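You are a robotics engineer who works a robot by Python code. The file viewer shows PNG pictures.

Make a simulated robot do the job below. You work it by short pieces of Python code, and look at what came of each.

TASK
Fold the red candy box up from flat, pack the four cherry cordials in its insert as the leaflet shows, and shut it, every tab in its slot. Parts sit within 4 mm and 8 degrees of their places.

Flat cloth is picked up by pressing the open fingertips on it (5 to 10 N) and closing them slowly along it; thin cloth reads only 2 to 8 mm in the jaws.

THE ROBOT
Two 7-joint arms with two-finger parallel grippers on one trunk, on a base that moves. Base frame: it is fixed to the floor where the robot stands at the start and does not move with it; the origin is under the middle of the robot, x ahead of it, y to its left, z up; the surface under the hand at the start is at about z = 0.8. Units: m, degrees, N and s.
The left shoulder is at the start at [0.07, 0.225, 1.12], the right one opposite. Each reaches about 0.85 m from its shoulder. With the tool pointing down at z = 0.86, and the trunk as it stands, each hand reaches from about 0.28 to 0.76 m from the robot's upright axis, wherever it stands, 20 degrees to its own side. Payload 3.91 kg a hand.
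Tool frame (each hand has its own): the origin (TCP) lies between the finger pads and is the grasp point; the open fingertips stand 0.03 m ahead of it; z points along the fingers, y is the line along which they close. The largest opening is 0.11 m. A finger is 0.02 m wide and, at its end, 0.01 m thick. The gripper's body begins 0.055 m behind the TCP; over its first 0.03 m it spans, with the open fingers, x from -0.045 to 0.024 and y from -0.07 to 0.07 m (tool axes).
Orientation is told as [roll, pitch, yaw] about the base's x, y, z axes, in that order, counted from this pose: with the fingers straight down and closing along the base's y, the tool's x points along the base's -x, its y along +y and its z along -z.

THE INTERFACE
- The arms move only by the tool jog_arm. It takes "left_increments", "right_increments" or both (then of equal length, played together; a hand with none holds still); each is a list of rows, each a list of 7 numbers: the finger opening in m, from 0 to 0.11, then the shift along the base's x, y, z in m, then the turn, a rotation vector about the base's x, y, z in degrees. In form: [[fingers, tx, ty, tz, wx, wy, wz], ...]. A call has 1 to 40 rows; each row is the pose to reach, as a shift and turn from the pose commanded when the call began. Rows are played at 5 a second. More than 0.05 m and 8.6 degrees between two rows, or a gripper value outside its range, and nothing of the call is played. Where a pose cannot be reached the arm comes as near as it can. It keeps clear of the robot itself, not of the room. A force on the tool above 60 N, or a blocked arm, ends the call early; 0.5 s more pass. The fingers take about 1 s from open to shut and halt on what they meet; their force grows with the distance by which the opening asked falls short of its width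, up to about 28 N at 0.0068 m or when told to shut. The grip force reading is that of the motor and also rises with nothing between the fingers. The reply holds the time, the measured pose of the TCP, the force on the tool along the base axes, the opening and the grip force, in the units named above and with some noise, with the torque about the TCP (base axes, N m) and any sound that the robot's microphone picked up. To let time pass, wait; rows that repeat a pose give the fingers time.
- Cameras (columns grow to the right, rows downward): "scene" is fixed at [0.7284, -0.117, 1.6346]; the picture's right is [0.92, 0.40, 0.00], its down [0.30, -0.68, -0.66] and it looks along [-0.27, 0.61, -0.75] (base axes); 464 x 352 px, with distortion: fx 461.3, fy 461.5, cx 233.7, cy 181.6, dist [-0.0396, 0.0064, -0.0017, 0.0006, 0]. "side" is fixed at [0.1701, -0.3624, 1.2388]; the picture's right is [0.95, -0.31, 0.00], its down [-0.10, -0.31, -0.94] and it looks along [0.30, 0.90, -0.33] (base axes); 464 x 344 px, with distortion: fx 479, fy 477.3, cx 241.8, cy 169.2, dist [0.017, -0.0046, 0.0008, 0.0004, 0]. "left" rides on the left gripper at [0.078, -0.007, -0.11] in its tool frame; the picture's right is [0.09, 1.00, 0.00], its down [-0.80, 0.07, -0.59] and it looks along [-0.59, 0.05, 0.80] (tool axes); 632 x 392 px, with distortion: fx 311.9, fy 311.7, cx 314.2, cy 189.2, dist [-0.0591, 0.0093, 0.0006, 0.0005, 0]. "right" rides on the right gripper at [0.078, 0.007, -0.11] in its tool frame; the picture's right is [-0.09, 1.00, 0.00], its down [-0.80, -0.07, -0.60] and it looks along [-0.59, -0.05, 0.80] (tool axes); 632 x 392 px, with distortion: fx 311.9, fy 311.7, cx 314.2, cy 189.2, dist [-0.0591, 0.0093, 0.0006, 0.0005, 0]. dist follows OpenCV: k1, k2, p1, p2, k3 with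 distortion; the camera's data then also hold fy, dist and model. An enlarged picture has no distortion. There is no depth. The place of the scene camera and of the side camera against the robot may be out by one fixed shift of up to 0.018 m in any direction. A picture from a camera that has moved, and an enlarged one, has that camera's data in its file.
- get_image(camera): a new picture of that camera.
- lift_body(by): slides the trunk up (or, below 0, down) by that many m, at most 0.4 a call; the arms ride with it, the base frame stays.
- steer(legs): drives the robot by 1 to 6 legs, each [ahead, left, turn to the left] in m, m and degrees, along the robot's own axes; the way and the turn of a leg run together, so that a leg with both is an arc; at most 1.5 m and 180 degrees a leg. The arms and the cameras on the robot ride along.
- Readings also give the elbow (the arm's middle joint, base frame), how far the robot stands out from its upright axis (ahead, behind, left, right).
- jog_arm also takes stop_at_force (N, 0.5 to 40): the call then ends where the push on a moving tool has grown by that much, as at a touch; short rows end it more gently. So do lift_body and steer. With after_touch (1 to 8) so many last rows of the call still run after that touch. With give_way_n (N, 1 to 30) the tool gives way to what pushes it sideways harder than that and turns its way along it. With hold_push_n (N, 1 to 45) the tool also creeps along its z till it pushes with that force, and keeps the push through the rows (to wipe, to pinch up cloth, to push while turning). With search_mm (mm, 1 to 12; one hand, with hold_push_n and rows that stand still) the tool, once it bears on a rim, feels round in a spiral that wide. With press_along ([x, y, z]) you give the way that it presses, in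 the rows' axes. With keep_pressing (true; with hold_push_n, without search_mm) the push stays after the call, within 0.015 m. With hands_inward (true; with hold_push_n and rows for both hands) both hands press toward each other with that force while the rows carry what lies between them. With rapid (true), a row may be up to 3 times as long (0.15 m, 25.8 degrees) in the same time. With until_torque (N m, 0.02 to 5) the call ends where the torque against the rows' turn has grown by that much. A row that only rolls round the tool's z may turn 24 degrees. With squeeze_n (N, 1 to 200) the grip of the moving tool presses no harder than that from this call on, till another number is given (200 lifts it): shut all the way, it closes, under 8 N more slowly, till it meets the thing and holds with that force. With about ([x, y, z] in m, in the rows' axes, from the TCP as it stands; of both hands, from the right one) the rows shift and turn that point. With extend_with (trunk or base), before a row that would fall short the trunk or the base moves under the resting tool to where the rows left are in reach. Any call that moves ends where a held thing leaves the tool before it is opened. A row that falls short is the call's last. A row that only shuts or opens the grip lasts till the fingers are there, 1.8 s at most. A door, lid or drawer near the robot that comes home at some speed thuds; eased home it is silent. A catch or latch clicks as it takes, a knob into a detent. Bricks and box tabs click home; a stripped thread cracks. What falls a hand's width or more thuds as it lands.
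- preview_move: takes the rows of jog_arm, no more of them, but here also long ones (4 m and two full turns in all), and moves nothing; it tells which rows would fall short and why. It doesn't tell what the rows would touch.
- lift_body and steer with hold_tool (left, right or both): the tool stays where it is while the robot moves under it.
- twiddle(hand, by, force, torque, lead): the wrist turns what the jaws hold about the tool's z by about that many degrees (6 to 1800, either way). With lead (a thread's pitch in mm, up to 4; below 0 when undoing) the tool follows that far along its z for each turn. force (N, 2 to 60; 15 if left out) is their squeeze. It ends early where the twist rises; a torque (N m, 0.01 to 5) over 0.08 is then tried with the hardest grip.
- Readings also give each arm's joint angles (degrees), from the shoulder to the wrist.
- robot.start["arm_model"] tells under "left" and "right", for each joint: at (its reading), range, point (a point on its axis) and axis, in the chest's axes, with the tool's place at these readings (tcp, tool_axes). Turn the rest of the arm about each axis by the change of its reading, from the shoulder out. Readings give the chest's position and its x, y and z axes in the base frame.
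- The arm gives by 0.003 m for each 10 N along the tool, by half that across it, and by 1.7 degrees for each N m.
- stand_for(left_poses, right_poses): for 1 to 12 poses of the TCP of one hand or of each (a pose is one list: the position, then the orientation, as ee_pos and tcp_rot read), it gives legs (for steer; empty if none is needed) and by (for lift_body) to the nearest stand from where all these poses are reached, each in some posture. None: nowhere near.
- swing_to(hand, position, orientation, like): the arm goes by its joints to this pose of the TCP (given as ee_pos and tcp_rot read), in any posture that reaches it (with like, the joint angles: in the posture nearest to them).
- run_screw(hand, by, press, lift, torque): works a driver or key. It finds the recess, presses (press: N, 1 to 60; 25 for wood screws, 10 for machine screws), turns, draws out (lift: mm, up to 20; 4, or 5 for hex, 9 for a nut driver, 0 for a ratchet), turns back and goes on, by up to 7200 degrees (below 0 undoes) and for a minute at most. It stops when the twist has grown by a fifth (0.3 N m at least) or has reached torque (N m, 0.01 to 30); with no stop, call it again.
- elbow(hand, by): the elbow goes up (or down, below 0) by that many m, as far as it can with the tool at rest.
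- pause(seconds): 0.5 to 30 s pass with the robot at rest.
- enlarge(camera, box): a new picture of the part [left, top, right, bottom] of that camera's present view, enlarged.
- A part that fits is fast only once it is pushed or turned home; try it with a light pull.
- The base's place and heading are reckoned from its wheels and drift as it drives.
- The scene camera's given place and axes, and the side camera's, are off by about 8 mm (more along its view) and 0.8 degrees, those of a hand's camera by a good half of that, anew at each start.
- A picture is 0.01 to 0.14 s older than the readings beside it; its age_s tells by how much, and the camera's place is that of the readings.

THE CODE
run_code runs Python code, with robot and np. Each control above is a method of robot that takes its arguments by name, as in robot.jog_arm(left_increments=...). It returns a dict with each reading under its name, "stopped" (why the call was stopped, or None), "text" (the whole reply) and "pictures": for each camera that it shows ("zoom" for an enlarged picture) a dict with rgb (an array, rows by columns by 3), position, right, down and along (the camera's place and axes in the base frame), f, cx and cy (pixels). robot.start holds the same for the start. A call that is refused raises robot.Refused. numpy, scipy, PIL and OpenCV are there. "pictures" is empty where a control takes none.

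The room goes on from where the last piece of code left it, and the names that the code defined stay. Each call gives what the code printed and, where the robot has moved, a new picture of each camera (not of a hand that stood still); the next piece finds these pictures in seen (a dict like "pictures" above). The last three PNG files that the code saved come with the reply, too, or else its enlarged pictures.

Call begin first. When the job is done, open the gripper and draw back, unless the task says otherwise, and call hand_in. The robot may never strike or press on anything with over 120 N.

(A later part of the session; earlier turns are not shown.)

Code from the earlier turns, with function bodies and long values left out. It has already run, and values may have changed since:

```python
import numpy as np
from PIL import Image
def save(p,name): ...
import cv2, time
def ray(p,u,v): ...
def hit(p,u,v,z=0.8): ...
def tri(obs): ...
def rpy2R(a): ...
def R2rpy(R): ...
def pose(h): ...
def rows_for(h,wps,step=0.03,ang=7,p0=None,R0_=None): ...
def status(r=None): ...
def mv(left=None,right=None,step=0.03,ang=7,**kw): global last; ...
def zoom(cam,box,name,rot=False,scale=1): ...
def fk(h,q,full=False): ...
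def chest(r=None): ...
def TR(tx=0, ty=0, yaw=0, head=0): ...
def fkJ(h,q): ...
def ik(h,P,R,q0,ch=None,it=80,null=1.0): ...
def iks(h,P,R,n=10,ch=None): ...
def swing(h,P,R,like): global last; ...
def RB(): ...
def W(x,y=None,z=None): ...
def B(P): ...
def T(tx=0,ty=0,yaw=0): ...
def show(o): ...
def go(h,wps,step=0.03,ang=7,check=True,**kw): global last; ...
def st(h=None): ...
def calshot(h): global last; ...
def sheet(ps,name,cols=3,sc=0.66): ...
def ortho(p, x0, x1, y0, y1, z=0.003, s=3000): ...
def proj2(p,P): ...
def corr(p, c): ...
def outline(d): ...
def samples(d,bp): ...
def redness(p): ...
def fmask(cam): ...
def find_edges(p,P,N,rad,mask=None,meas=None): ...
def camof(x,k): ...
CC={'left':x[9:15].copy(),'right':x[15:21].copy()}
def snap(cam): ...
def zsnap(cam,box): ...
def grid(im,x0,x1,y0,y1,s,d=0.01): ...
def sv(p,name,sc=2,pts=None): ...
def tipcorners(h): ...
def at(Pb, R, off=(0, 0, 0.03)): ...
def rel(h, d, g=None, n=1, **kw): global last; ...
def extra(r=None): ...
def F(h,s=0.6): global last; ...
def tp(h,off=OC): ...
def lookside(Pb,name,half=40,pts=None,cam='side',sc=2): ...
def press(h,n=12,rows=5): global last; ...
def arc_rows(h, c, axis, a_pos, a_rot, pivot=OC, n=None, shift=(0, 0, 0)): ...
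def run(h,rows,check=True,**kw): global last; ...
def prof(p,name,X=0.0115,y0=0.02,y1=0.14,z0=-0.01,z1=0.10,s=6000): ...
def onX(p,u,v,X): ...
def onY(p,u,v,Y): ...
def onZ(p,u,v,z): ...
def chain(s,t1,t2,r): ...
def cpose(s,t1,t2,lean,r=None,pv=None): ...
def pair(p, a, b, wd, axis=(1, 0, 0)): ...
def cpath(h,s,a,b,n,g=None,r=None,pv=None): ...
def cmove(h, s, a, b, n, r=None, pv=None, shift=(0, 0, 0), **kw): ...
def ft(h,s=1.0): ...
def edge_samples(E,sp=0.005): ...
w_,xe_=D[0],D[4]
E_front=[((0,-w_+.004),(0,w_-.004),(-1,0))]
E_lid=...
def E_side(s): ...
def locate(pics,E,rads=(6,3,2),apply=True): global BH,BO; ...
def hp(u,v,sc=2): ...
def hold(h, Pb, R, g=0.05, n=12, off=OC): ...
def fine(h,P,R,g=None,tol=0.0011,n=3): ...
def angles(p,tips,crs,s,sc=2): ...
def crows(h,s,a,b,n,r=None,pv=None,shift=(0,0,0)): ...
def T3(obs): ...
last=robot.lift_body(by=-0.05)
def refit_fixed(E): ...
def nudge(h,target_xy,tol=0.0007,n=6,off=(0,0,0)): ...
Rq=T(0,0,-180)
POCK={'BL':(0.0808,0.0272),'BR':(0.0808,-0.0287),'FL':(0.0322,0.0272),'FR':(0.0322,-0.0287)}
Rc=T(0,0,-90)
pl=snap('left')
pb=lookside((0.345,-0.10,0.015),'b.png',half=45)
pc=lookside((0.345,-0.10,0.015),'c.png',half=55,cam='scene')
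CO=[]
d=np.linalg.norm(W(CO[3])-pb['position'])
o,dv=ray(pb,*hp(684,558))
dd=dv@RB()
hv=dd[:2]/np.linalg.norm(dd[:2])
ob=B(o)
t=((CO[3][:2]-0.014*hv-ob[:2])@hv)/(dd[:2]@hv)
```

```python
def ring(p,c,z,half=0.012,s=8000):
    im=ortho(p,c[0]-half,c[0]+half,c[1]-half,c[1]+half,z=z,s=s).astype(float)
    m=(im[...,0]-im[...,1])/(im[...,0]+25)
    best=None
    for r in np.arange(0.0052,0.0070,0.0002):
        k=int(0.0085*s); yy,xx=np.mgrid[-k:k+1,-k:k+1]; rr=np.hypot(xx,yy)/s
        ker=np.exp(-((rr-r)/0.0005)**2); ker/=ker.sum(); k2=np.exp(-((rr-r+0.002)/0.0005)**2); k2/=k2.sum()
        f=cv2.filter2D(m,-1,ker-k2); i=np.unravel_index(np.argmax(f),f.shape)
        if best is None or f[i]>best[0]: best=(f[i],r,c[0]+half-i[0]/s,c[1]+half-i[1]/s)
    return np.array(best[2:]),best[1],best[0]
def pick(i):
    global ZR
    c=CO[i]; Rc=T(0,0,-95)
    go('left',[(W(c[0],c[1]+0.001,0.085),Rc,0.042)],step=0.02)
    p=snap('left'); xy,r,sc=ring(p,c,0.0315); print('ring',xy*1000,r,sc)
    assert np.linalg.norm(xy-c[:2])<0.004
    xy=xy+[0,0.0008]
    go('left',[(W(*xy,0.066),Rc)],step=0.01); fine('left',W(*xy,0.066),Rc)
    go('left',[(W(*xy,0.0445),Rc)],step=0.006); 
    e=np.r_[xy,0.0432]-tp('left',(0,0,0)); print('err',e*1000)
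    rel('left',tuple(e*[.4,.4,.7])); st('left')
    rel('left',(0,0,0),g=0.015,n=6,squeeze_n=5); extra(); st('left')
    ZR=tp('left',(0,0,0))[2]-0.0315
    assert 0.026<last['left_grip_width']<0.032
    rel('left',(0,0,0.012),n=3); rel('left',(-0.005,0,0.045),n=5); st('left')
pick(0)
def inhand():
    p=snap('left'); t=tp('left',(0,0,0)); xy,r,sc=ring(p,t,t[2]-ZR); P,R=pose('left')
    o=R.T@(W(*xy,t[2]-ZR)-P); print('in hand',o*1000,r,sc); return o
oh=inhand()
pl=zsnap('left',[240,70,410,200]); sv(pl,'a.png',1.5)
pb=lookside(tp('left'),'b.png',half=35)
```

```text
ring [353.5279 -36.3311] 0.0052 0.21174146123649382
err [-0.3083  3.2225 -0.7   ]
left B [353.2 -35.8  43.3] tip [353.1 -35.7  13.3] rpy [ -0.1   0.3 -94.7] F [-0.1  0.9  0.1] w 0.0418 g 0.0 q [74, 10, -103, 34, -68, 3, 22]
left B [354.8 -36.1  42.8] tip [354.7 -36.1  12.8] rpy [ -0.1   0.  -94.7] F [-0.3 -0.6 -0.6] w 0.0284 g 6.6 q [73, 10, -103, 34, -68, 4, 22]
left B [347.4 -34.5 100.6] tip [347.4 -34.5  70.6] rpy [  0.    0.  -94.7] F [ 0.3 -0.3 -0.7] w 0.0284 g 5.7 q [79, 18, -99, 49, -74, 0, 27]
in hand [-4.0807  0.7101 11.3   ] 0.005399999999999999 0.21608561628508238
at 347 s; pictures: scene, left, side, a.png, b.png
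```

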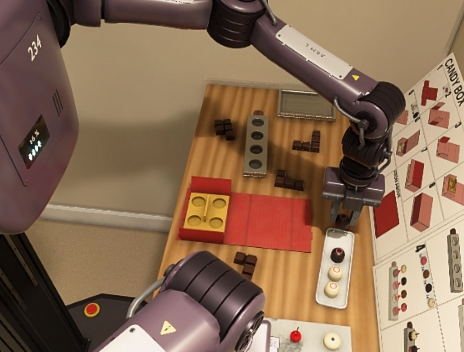

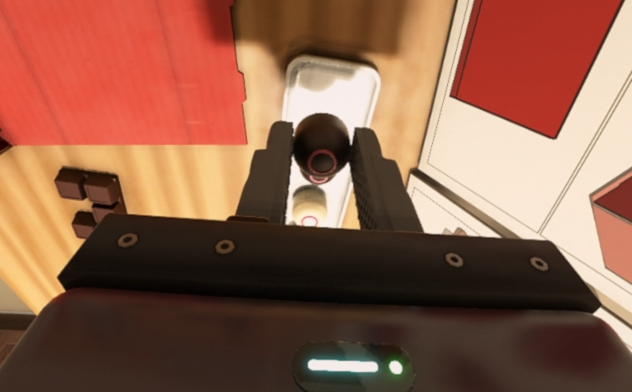

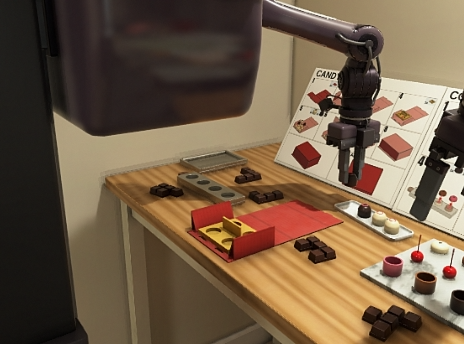

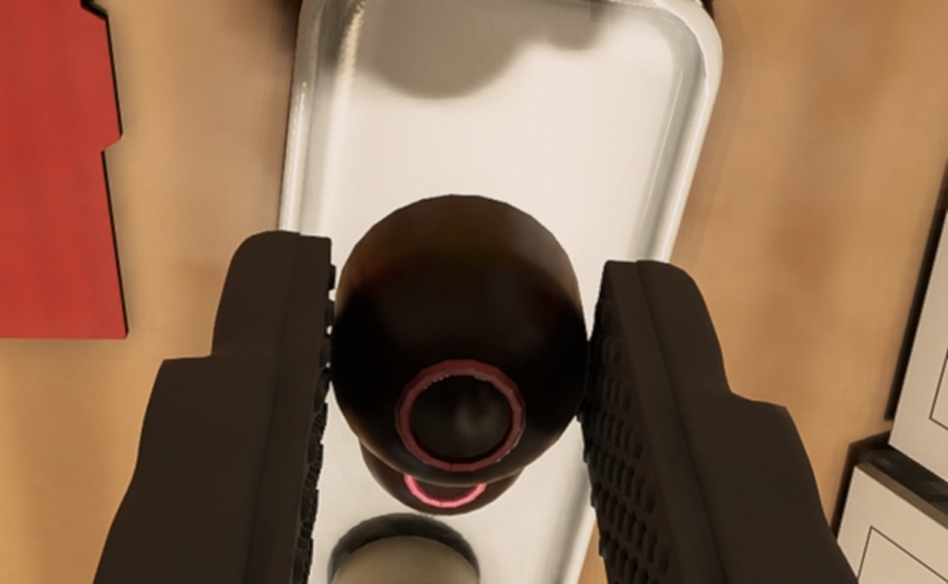

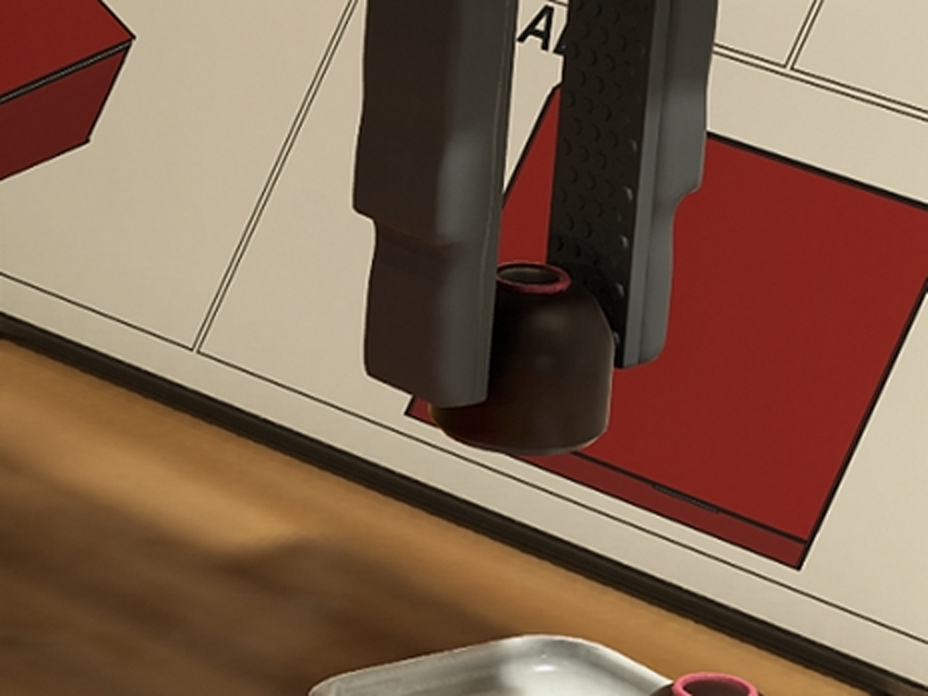

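```python
P,R=pose('left'); t=tp('left',(0,0,0))
def tool(Pb): return (R.T@(W(Pb)-P)*1000).round(1)
for zb in(0.037,0.0395): print('near bottom edge',tool(onZ(pl,*hp(455,195,1.5),t[2]-zb)))
X,e=T3([(pl,461,415,1.5),(pb,533,277,2)]); print('ring',tool(X/1000),e)
print('finger corners',tool(onZ(pl,*hp(331,238,1.5),t[2]-.03)),tool(onZ(pl,*hp(606,261,1.5),t[2]-.03)))
def circ(c,r,n=40):
    a=np.linspace(0,2*np.pi,n); return np.array([P+R@[c[0]+r*np.cos(x),c[1]+r*np.sin(x),c[2]] for x in a])
pts=np.vstack([circ((-0.003,0,0.0395),0.0145),circ((-0.003,0,0.0113),0.0058),tipcorners('left')])
sv(pl,'a.png',1.5,pts); sv(pb,'b.png',2,pts)
```

```text
near bottom edge [ 9.5 -0.7 37. ]
near bottom edge [ 8.4 -0.5 39.5]
ring [-3.4  0.2 11.9] [array([-3.8, -4.3]), array([ 2.8, -1.1])]
finger corners [  6.2 -14.2  30. ] [ 6.2 16.4 30. ]
at 347 s; pictures: a.png, b.png
```

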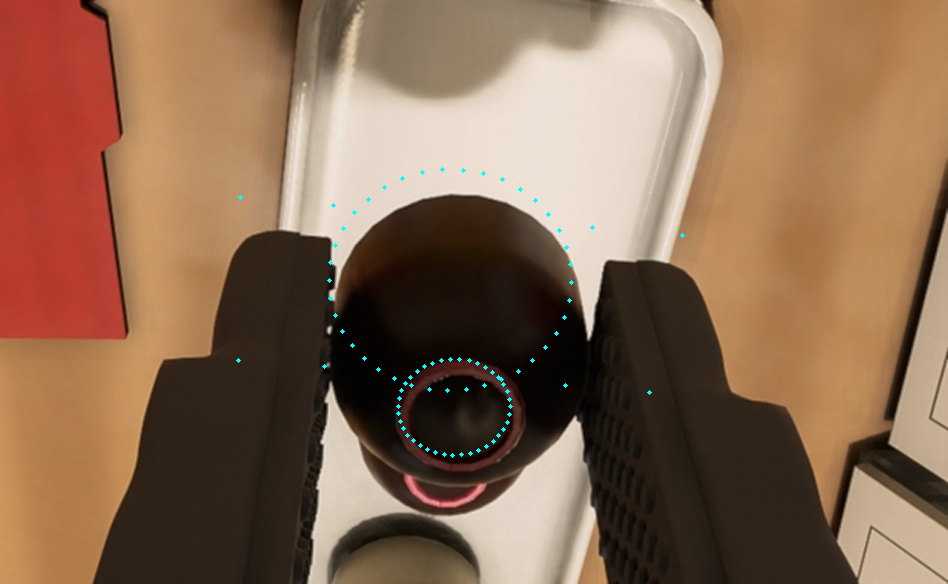

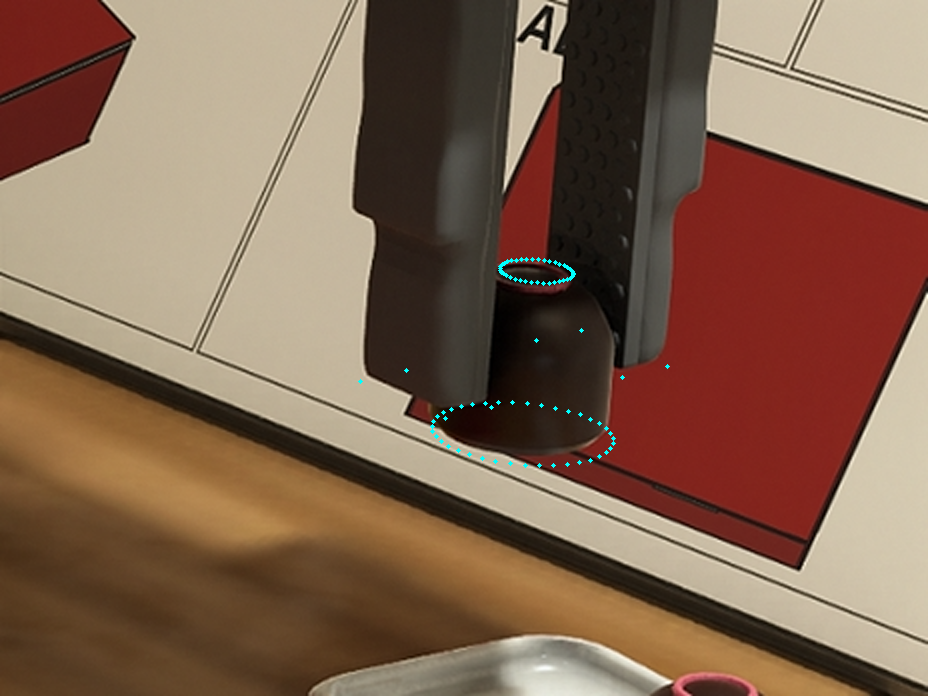

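```python
P0_,_=pose('left'); F('left',0.5); P,R=pose('left'); print((P-P0_)@RB()*1000)
raw=robot.get_image(camera='left')['pictures']['left']; print(R.T@(raw['position']-P)*1000)
print(R.T@(corr(pl,-CC['left'])['position']-P0_)*1000)
oh=inhand(); t=tp('left',(0,0,0))
pl=zsnap('left',[240,70,410,200]); sv(pl,'a.png',1.5,tipcorners('left'))
print('finger corners',tool(onZ(pl,*hp(331,238,1.5),t[2]-.03)),tool(onZ(pl,*hp(606,261,1.5),t[2]-.03)),'near bottom',tool(onZ(pl,*hp(455,195,1.5),t[2]-.038)))
```

```text
[0.6265 0.3278 0.1   ]
[  76.606    -6.4331 -111.0889]
[  76.6093   -6.4385 -111.0898]
in hand [-4.0794  0.7369 11.2987] 0.005399999999999999 0.21674794366412806
finger corners [  6.1 -14.1  30. ] [ 6.1 16.5 30. ] near bottom [ 9.  -0.6 38. ]
at 347 s; pictures: scene, side, a.png
```

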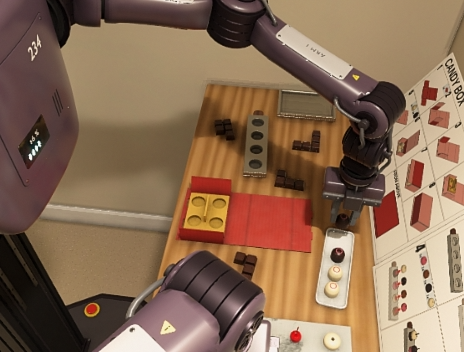

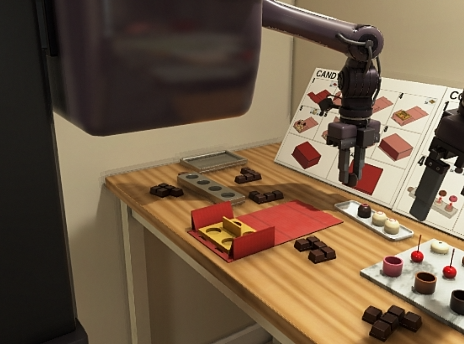

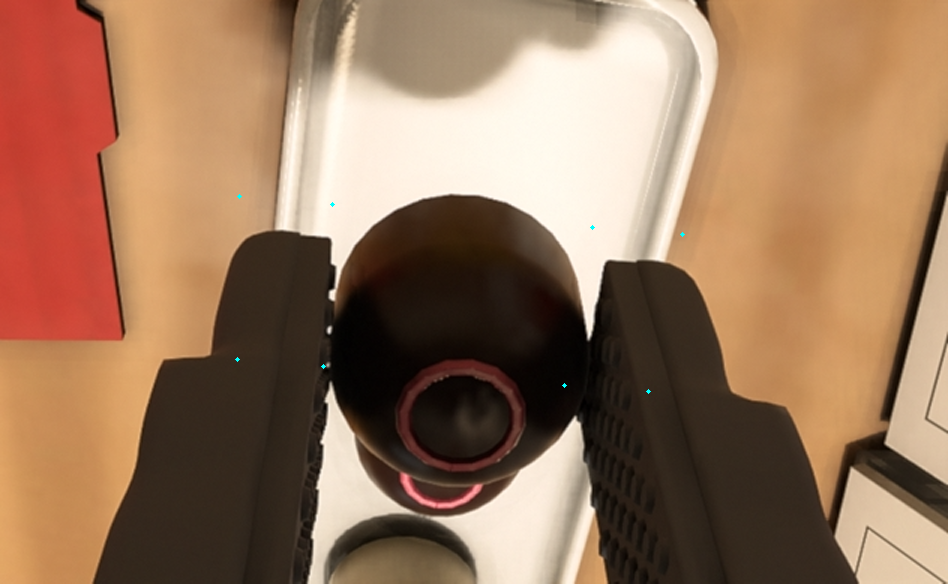

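```python
Rq=T(0,0,-180)
def hover(name,zt=0.066):
    c=POCK[name]
    go('left',[(W(0.20,-0.03,0.105),T(0,0,-135)),(W(c[0]+0.003,c[1],0.10),Rq)],step=0.025)
    go('left',[(W(c[0]+0.003,c[1],zt),Rq)],step=0.008); F('left',0.5)
def aim(name,png='a.png'):
    p=zsnap('left',[205,5,445,195]); t=tp('left',(0,0,0))
    xy,r,sc=ring(p,t-[0.003,0,0],t[2]-ZR)
    c=POCK[name]; s=10000; h=0.03
    im=ortho(p,c[0]-h,c[0]+h,c[1]-h,c[1]+h,z=0.0133,s=s)
    g=cv2.GaussianBlur(im.astype(np.float32)[...,1],(0,0),2); gy,gx=np.gradient(np.log(g+20))
    a=np.linspace(0,2*np.pi,180,endpoint=False); best=(-1,)
    # hide what the cordial and fingers cover
    P,R=pose('left'); msk=np.ones(g.shape,np.uint8)
    def px(Pw):
        o=B(p['position']); Q=np.array([B(x) for x in Pw]); Q=o+(Q-o)*((0.0133-o[2])/(Q[:,2]-o[2]))[:,None]
        return np.c_[(c[1]+h-Q[:,1])*s,(c[0]+h-Q[:,0])*s].astype(np.int32)
    body=[W(xy[0]+0.0152*np.cos(x),xy[1]+0.0152*np.sin(x),t[2]-ZR-dz) for x in a[::6] for dz in(0.008,0.027)]
    cv2.fillConvexPoly(msk,cv2.convexHull(px(body)),0)
    for sg in(1,-1): cv2.fillConvexPoly(msk,cv2.convexHull(px([P+R@[x,sg*y,z] for x in(-.015,.008) for y in(.013,.028) for z in(0.03,-0.03)])),0)
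    for dx in np.arange(-40,41,2):
        for dy in np.arange(-40,41,2):
            rr=(300+dx+156*np.sin(a)).astype(int); cc=(300+dy+156*np.cos(a)).astype(int)
            v=np.minimum(np.abs(gy[rr,cc]*np.sin(a)+gx[rr,cc]*np.cos(a)),0.02)*msk[rr,cc]
            if v.sum()>best[0]: best=(v.sum(),dx,dy)
    pc_=np.array([c[0]-best[1]/s,c[1]-best[2]/s])
    im=np.ascontiguousarray(im); im[msk==0]=(im[msk==0]*0.7+40).astype(np.uint8)
    for x in a[::3]:
        cv2.circle(im,(int(300+best[2]+156*np.cos(x)),int(300+best[1]+156*np.sin(x))),1,(0,255,255),-1)
        cv2.circle(im,(int((c[1]+h-xy[1])*s+144*np.cos(x)),int((c[0]+h-xy[0])*s+144*np.sin(x))),1,(255,0,255),-1)
    Image.fromarray(im).save(png); print('ring',xy*1000,'pocket',pc_*1000,'move',(pc_-xy)*1000,'tcp',t*1000,'score',best[0])
    return pc_-xy
hover('BR'); d=aim('BR')
pc=lookside((0.06,0,0.02),'c.png',half=45,cam='scene')
```

```text
ring [ 84.1589 -28.7667] pocket [ 80.4 -28.5] move [-3.7589  0.2667] tcp [ 84.6589 -29.0167  66.7   ] score 1.4577509724122348
at 353 s; pictures: scene, left, side, a.png, c.png
```

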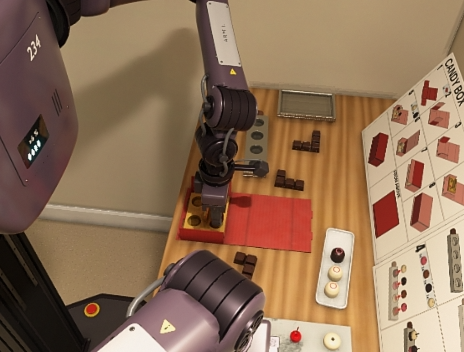

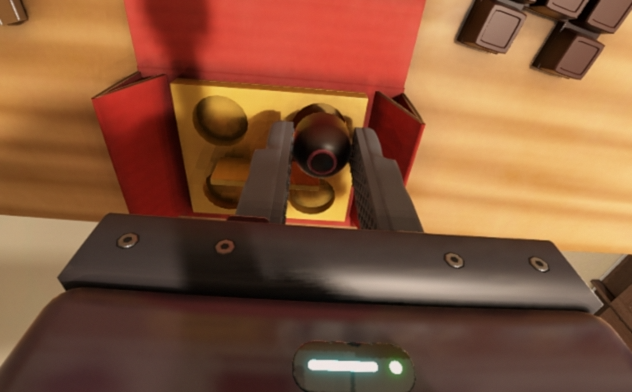

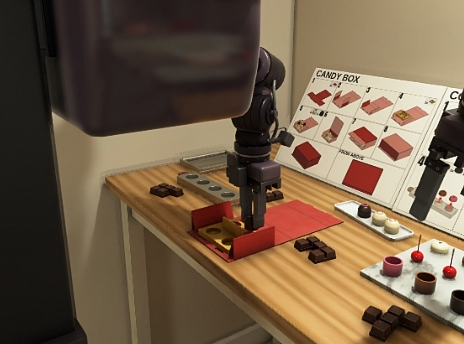

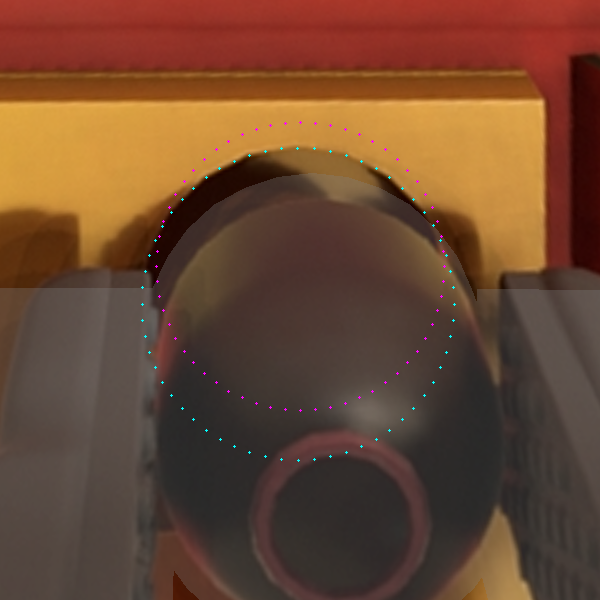

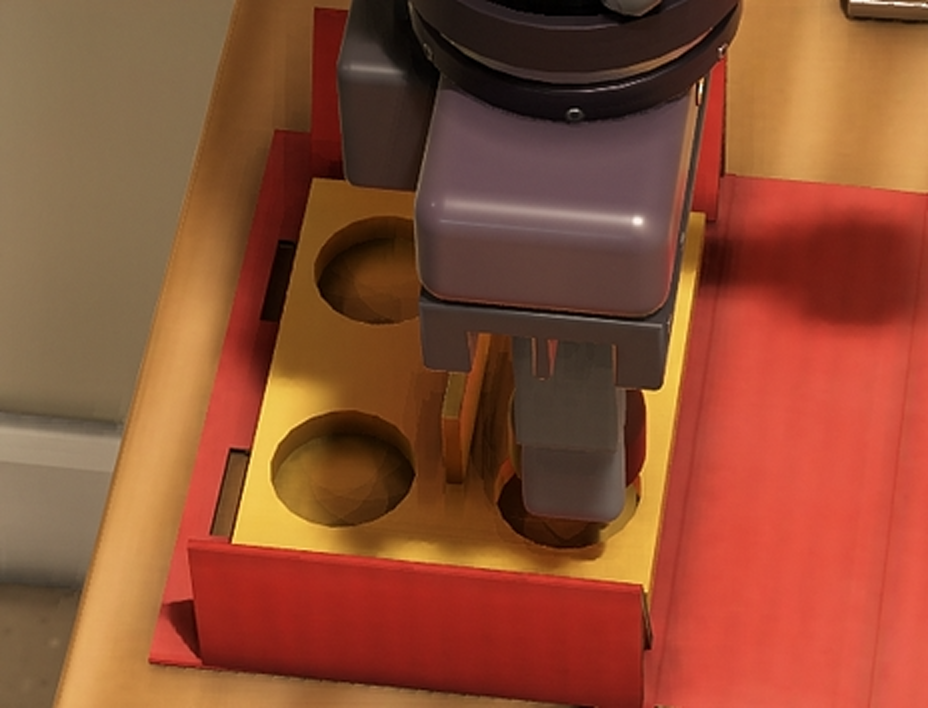

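```python
t=tp('left',(0,0,0)); tgt=t[:2]+d+[0.0009,0]
rel('left',(*(0.6*(tgt-t[:2])),-0.008),n=3); nudge('left',tgt,tol=0.0006); F('left',0.5); d=aim('BR')
pc=lookside((0.06,0,0.02),'c.png',half=45,cam='scene')
```

```text
nudged 5 [ 81.2 -29.3  59.4]
ring [ 81.3121 -28.5815] pocket [ 81.  -28.1] move [-0.3121  0.4815] tcp [ 81.3121 -29.3315  59.4   ] score 1.5085257989891674
at 357 s; pictures: scene, left, side, a.png, c.png
```

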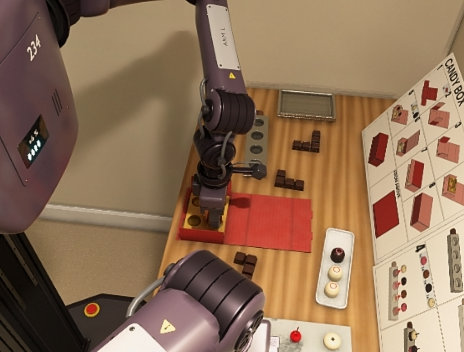

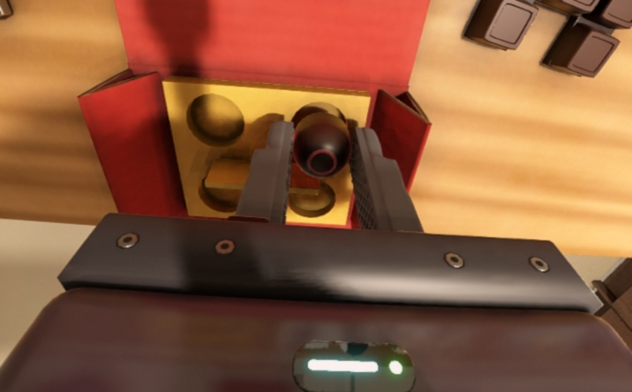

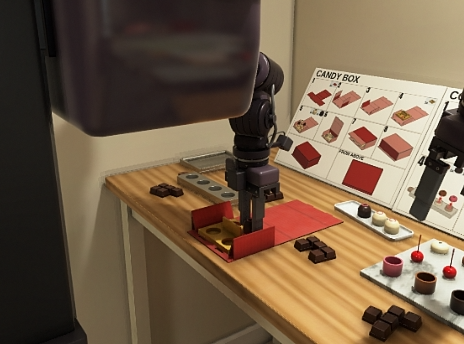

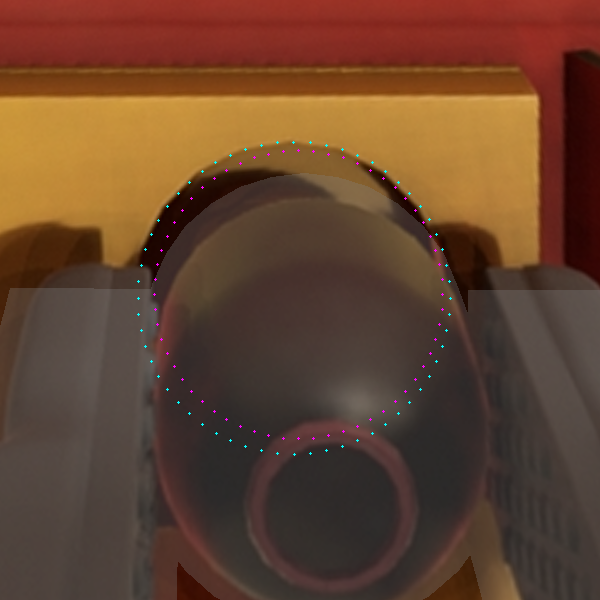

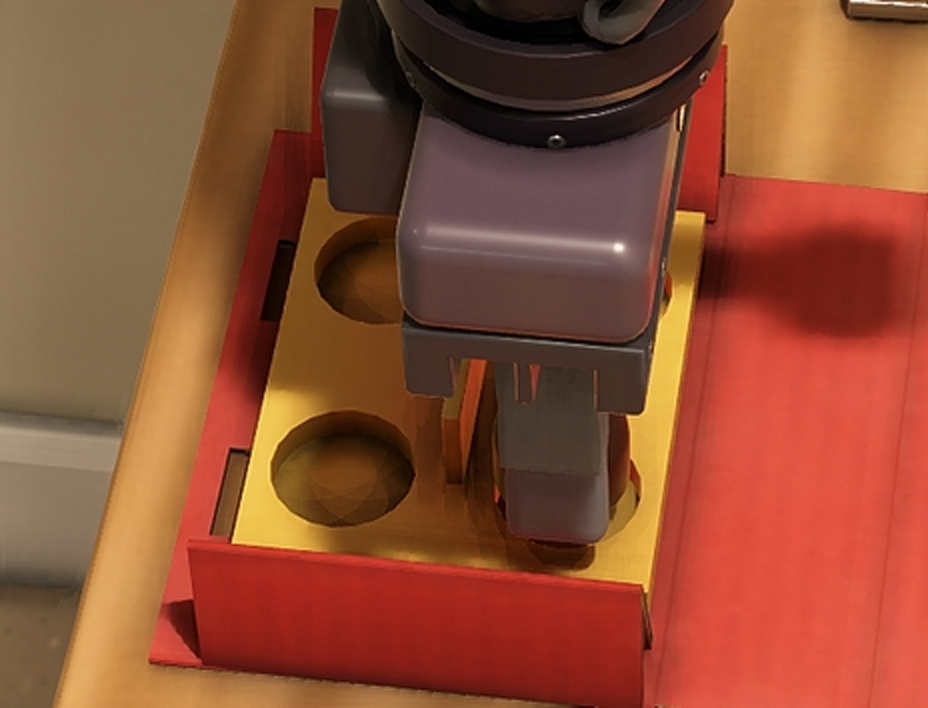

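```python
def seat(tgt,zend=0.0435):
    for i in range(16):
        f=F('left',0.5); t=tp('left',(0,0,0)); print((t*1000).round(1),f.round(1))
        if f[2]>2.0 or t[2]<zend: break
        e=np.clip((np.array(tgt)-t[:2])*0.3,-0.0005,0.0005)
        rel('left',(*e,-0.002 if t[2]>0.0485 else -0.001))
    return t,f
t=tp('left',(0,0,0)); t,f=seat(t[:2]+[0.0007,0.0004])
pl=zsnap('left',[205,5,445,195]); sv(pl,'a.png',1.5)
pc=lookside((0.06,0,0.02),'c.png',half=45,cam='scene')
```

```text
[ 81.3 -29.3  59.4] [ 0.4 -0.5  0. ]
[ 82.6 -29.3  55.7] [ 0.1  0.4 -0.2]
[ 81.8 -27.6  54. ] [ 0.2  0.9 -0.2]
[ 81.6 -29.2  51. ] [-0.   0.2  0. ]
[ 81.2 -28.3  50.4] [1.3 0.4 0. ]
[ 82.  -28.5  47.4] [-0.2 -0.  -0.5]
[ 82.6 -29.3  47.3] [0.2 0.4 0. ]
[ 81.5 -28.8  46.1] [0.  0.  0.1]
[ 82.1 -28.2  44.2] [ 0.4  0.2 -0.6]
[ 82.1 -28.4  44. ] [-0.2  0.5  2.5]
at 366 s; pictures: scene, left, side, a.png, c.png
```

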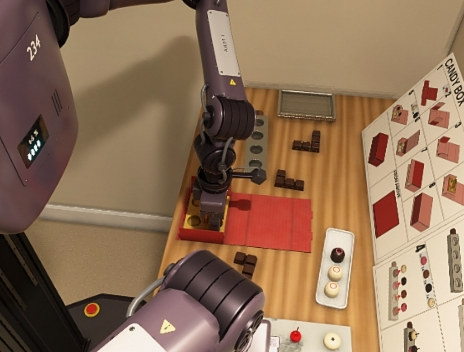

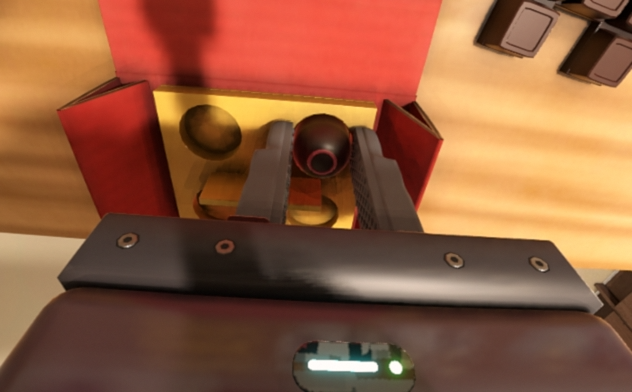

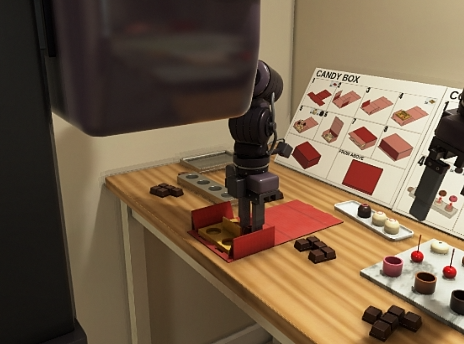

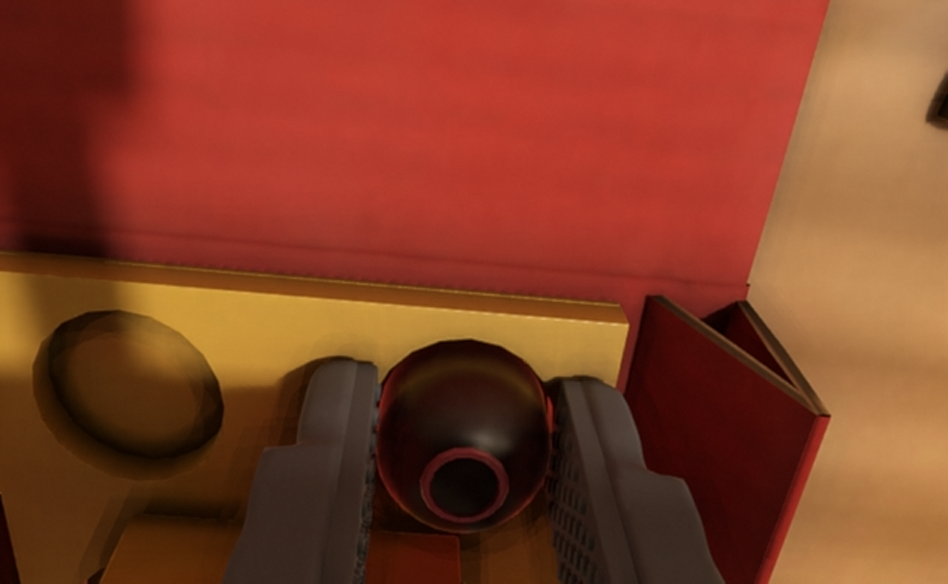

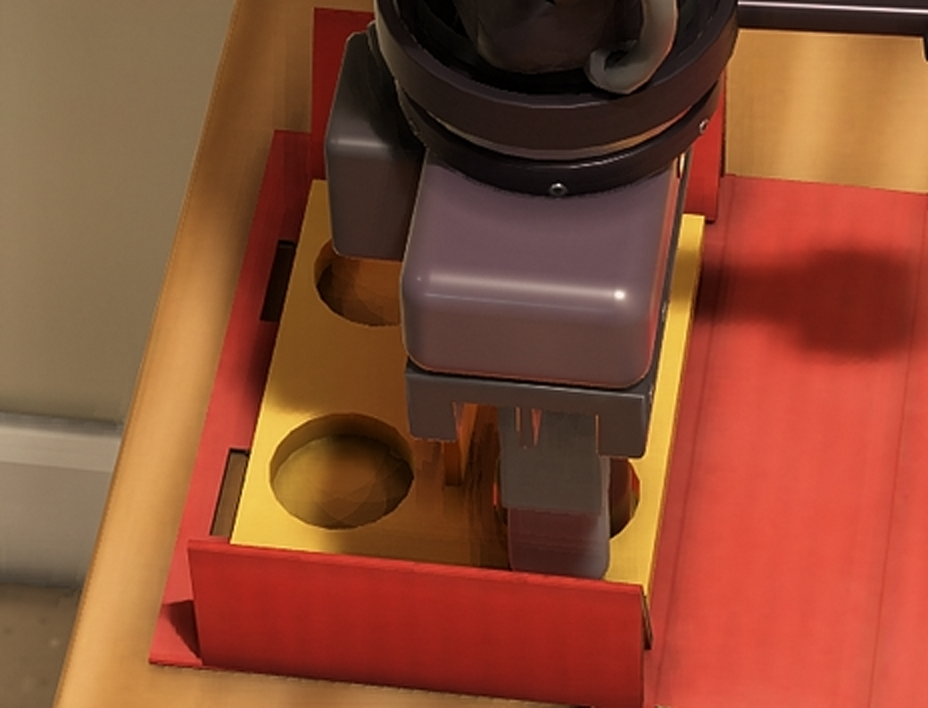

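```python
def letgo():
    rel('left',(0,0,0.0005),g=0.0345,n=4); extra()
    rel('left',(0,0,0.03),n=6); rel('left',(0,0,0.03),n=3)
letgo()
pc=lookside((0.06,0,0.02),'b.png',half=45,cam='scene')
go('left',[(W(0.20,-0.05,0.105),T(0,0,-135),0.042),(W(0.33,-0.08,0.10),T(0,0,-95))],step=0.025)
pick(1); oh=inhand()
hover('FL'); d=aim('FL')
pc=lookside((0.06,0,0.02),'c.png',half=45,cam='side')
```

```text
ring [347.5317 -83.2922] 0.0052 0.22619426345104635
err [-0.697   0.2965 -0.4   ]
left B [348.1 -82.8  43.7] tip [348.2 -82.8  13.7] rpy [  0.2  -0.1 -95.3] F [ 0.1 -0.3  0.5] w 0.0422 g 0.0 q [73, 6, -102, 34, -68, 2, 25]
left B [347.8 -83.1  43.3] tip [348.  -83.2  13.3] rpy [  0.3  -0.2 -95.4] F [0.  0.4 0.3] w 0.0285 g 4.9 q [73, 6, -102, 35, -68, 1, 26]
left B [341.  -83.5 100.7] tip [341.2 -83.6  70.7] rpy [  0.4  -0.2 -95.4] F [-0.4  0.5  0. ] w 0.0285 g 5.0 q [78, 14, -98, 49, -74, -2, 31]
in hand [ 1.5741  1.5311 11.8056] 0.005399999999999999 0.20769426097539356
ring [35.5241 24.5178] pocket [32.8 25.4] move [-2.7241  0.8822] tcp [34.8991 26.2678 66.6   ] score 1.0530897036362479
at 389 s; pictures: scene, left, side, b.png, a.png, c.png
```

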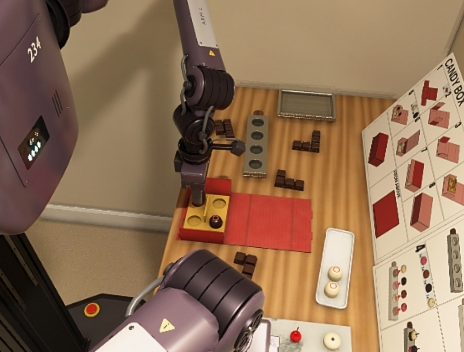

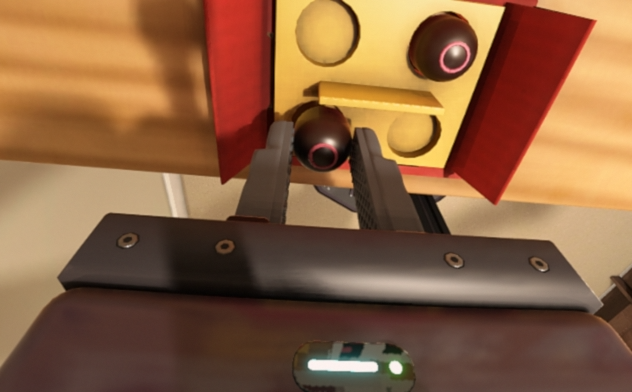

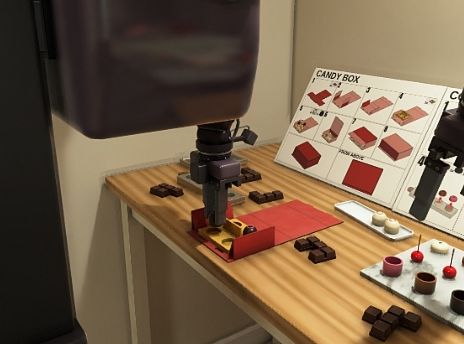

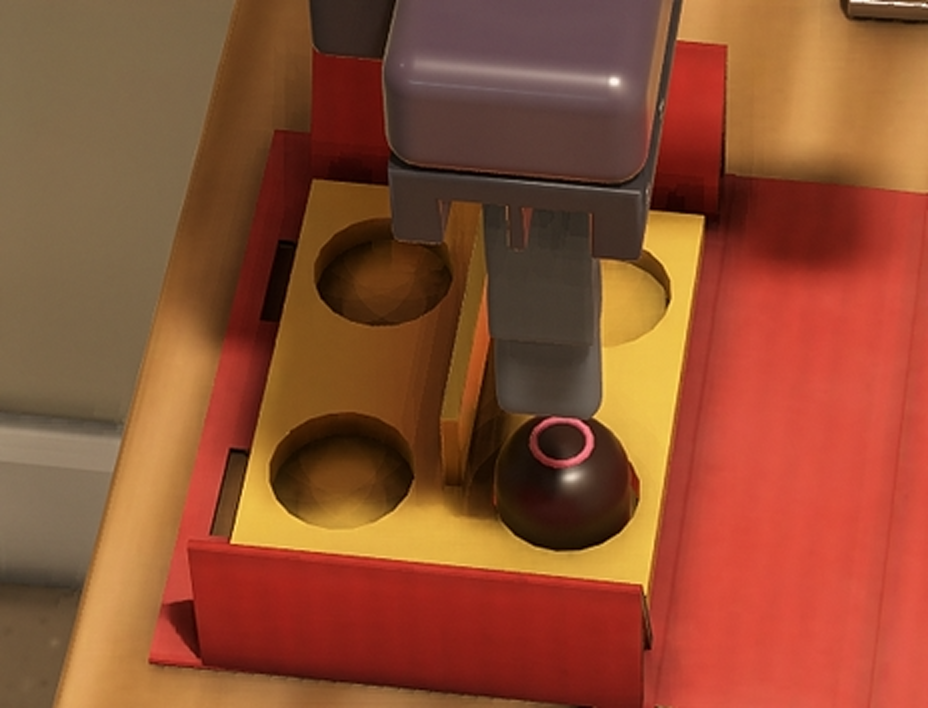

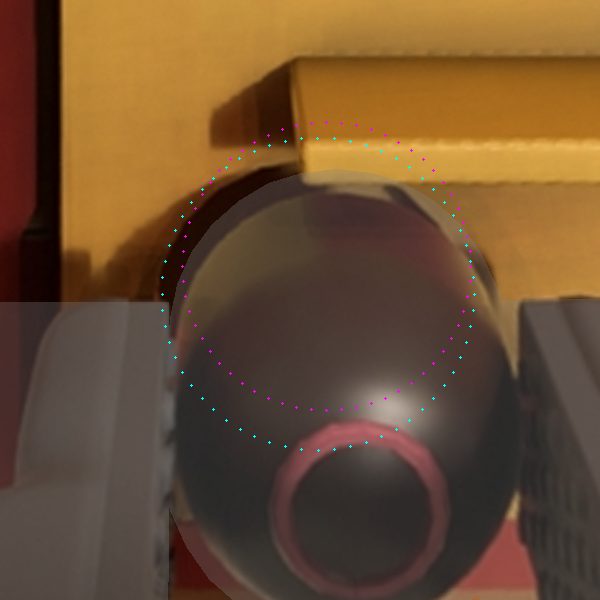

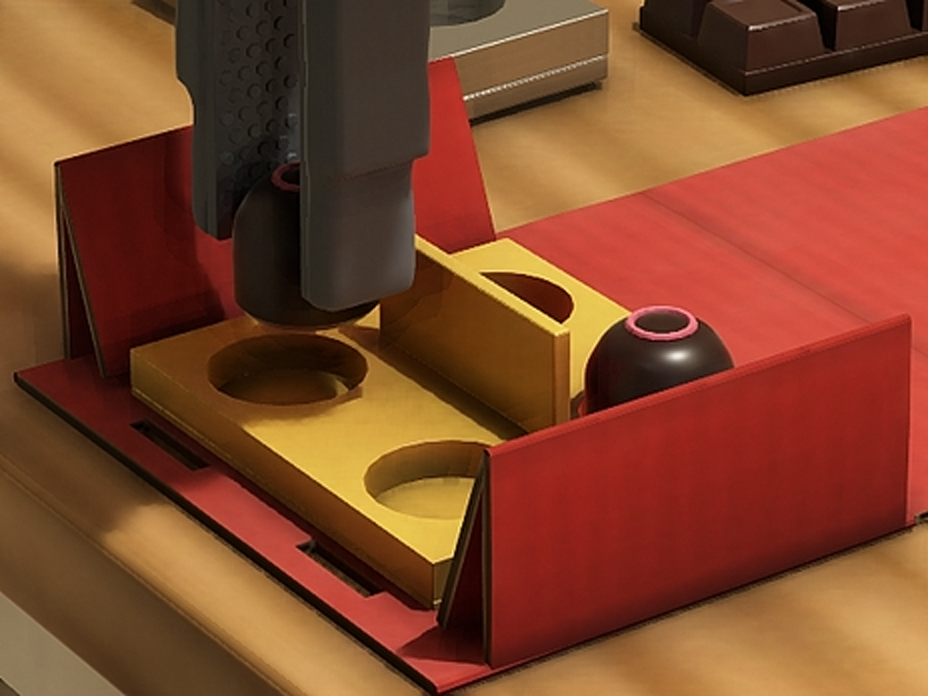

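```python
def fitpocket(p,c,arc=None,s=10000,h=0.025):
    im=ortho(p,c[0]-h,c[0]+h,c[1]-h,c[1]+h,z=0.0133,s=s); n=int(h*s)
    g=cv2.GaussianBlur(im.astype(np.float32)[...,1],(0,0),3); gy,gx=np.gradient(np.log(g+20))
    a=np.linspace(0,2*np.pi,180,endpoint=False) if arc is None else np.radians(np.arange(*arc,2)); best=(-1,)
    for dx in np.arange(-40,41,2):
        for dy in np.arange(-40,41,2):
            rr=(n+dx+156*np.sin(a)).astype(int); cc=(n+dy+156*np.cos(a)).astype(int)
            v=np.minimum(np.abs(gy[rr,cc]*np.sin(a)+gx[rr,cc]*np.cos(a)),0.015).sum()
            if v>best[0]: best=(v,dx,dy)
    im=np.ascontiguousarray(im)
    for x in a[::3]: cv2.circle(im,(int(n+best[2]+156*np.cos(x)),int(n+best[1]+156*np.sin(x))),1,(0,255,255),-1)
    return np.array([c[0]-best[1]/s,c[1]-best[2]/s]),im
def aimFL():
    p=snap('left'); t=tp('left',(0,0,0)); xy,r,sc=ring(p,t,t[2]-ZR)
    a,i1=fitpocket(p,POCK['BL']); b,i2=fitpocket(p,POCK['FR']); Image.fromarray(np.hstack([i1,i2])).save('b.png')
    fl=np.array([b[0],a[1]]); print('BL',a*1000,'FR',b*1000,'ring',xy*1000,'move',(fl-xy)*1000); return fl-xy
d=aimFL(); t=tp('left',(0,0,0)); tgt=t[:2]+d+[0.0009,0]
rel('left',(*(0.6*(tgt-t[:2])),-0.008),n=3); nudge('left',tgt,tol=0.0006); F('left',0.5); d=aimFL(); d2=aim('FL')
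```

```text
Traceback (most recent call last):
  File "code83", line 17, in <module>
    d=aimFL(); t=tp('left',(0,0,0)); tgt=t[:2]+d+[0.0009,0]
  File "code83", line 15, in aimFL
    a,i1=fitpocket(p,POCK['BL']); b,i2=fitpocket(p,POCK['FR']); Image.fromarray(np.hstack([i1,i2])).save('b.png')
                                                                                ~~~~~~~~~^^^^^^^^^
ValueError: all the input array dimensions except for the concatenation axis must match exactly, but along dimension 0, the array at index 0 has size 501 and the array at index 1 has size 500
at 389 s; pictures: none, as the robot has not moved
```

```python
def aimFL():
    p=snap('left'); t=tp('left',(0,0,0)); xy,r,sc=ring(p,t,t[2]-ZR)
    a,i1=fitpocket(p,POCK['BL']); b,i2=fitpocket(p,POCK['FR']); Image.fromarray(np.hstack([i1[:500],i2[:500]])).save('b.png')
    fl=np.array([b[0],a[1]]); print('BL',a*1000,'FR',b*1000,'ring',xy*1000,'move',(fl-xy)*1000); return fl-xy
d=aimFL(); assert np.abs(d).max()<0.005
t=tp('left',(0,0,0)); tgt=t[:2]+d+[0.0009,0]
rel('left',(*(0.6*(tgt-t[:2])),-0.008),n=3); nudge('left',tgt,tol=0.0006); F('left',0.5); d=aimFL(); d2=aim('FL')
```

```text
BL [79.  26.4] FR [ 30.2 -29.3] ring [35.3991 24.6428] move [-5.1991  1.7572]
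Traceback (most recent call last):
  File "code84", line 5, in <module>
    d=aimFL(); assert np.abs(d).max()<0.005
                      ^^^^^^^^^^^^^^^^^^^^^
AssertionError
at 389 s; pictures: b.png
```

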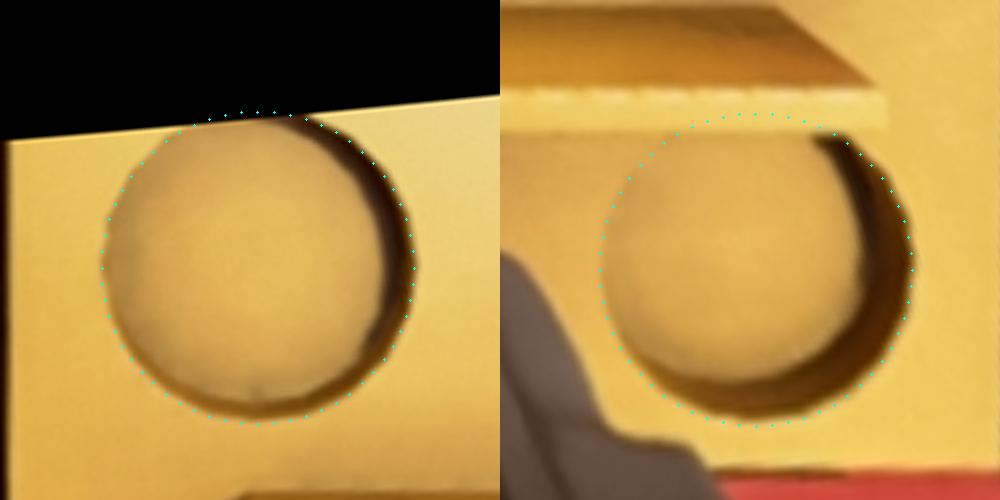

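```python
t=tp('left',(0,0,0)); tgt=t[:2]+d+[0.0011,0]
rel('left',(*(0.7*(tgt-t[:2])),-0.008),n=3); nudge('left',tgt,tol=0.0006); F('left',0.5); d=aimFL()
assert np.abs(d).max()<0.0028
t=tp('left',(0,0,0)); t,f=seat(t[:2]+d+[0.001,0])
pc=lookside((0.06,0,0.02),'c.png',half=45,cam='side')
```

```text
nudged 5 [30.2 28.3 59.3]
BL [79.6 26.8] FR [ 30.8 -28.9] ring [32.1812 27.1431] move [-1.3812 -0.3431]
[30.2 28.3 59.3] [ 0.4 -0.3 -0.7]
[30.7 27.7 56.9] [ 0.1 -0.   0.6]
[31.5 27.5 54.2] [ 0.3  0.5 -0.7]
[31.5 27.7 52.1] [0.8 0.4 0.6]
[30.5 27.2 51. ] [-0.1  0.7 -0.5]
[29.4 28.1 48.9] [-0.8 -0.9  0.4]
[31.1 28.4 46.4] [ 0.4 -0.5  0.1]
[29.5 28.4 45.8] [-0.4  0.4 -0.4]
[30.  25.9 44.5] [-0.2  0.2 -0.1]
[30.1 28.1 44.4] [1.  0.1 2. ]
[30.  28.1 44.2] [-0.6  0.6  3.5]
at 403 s; pictures: scene, left, side, b.png, c.png
```

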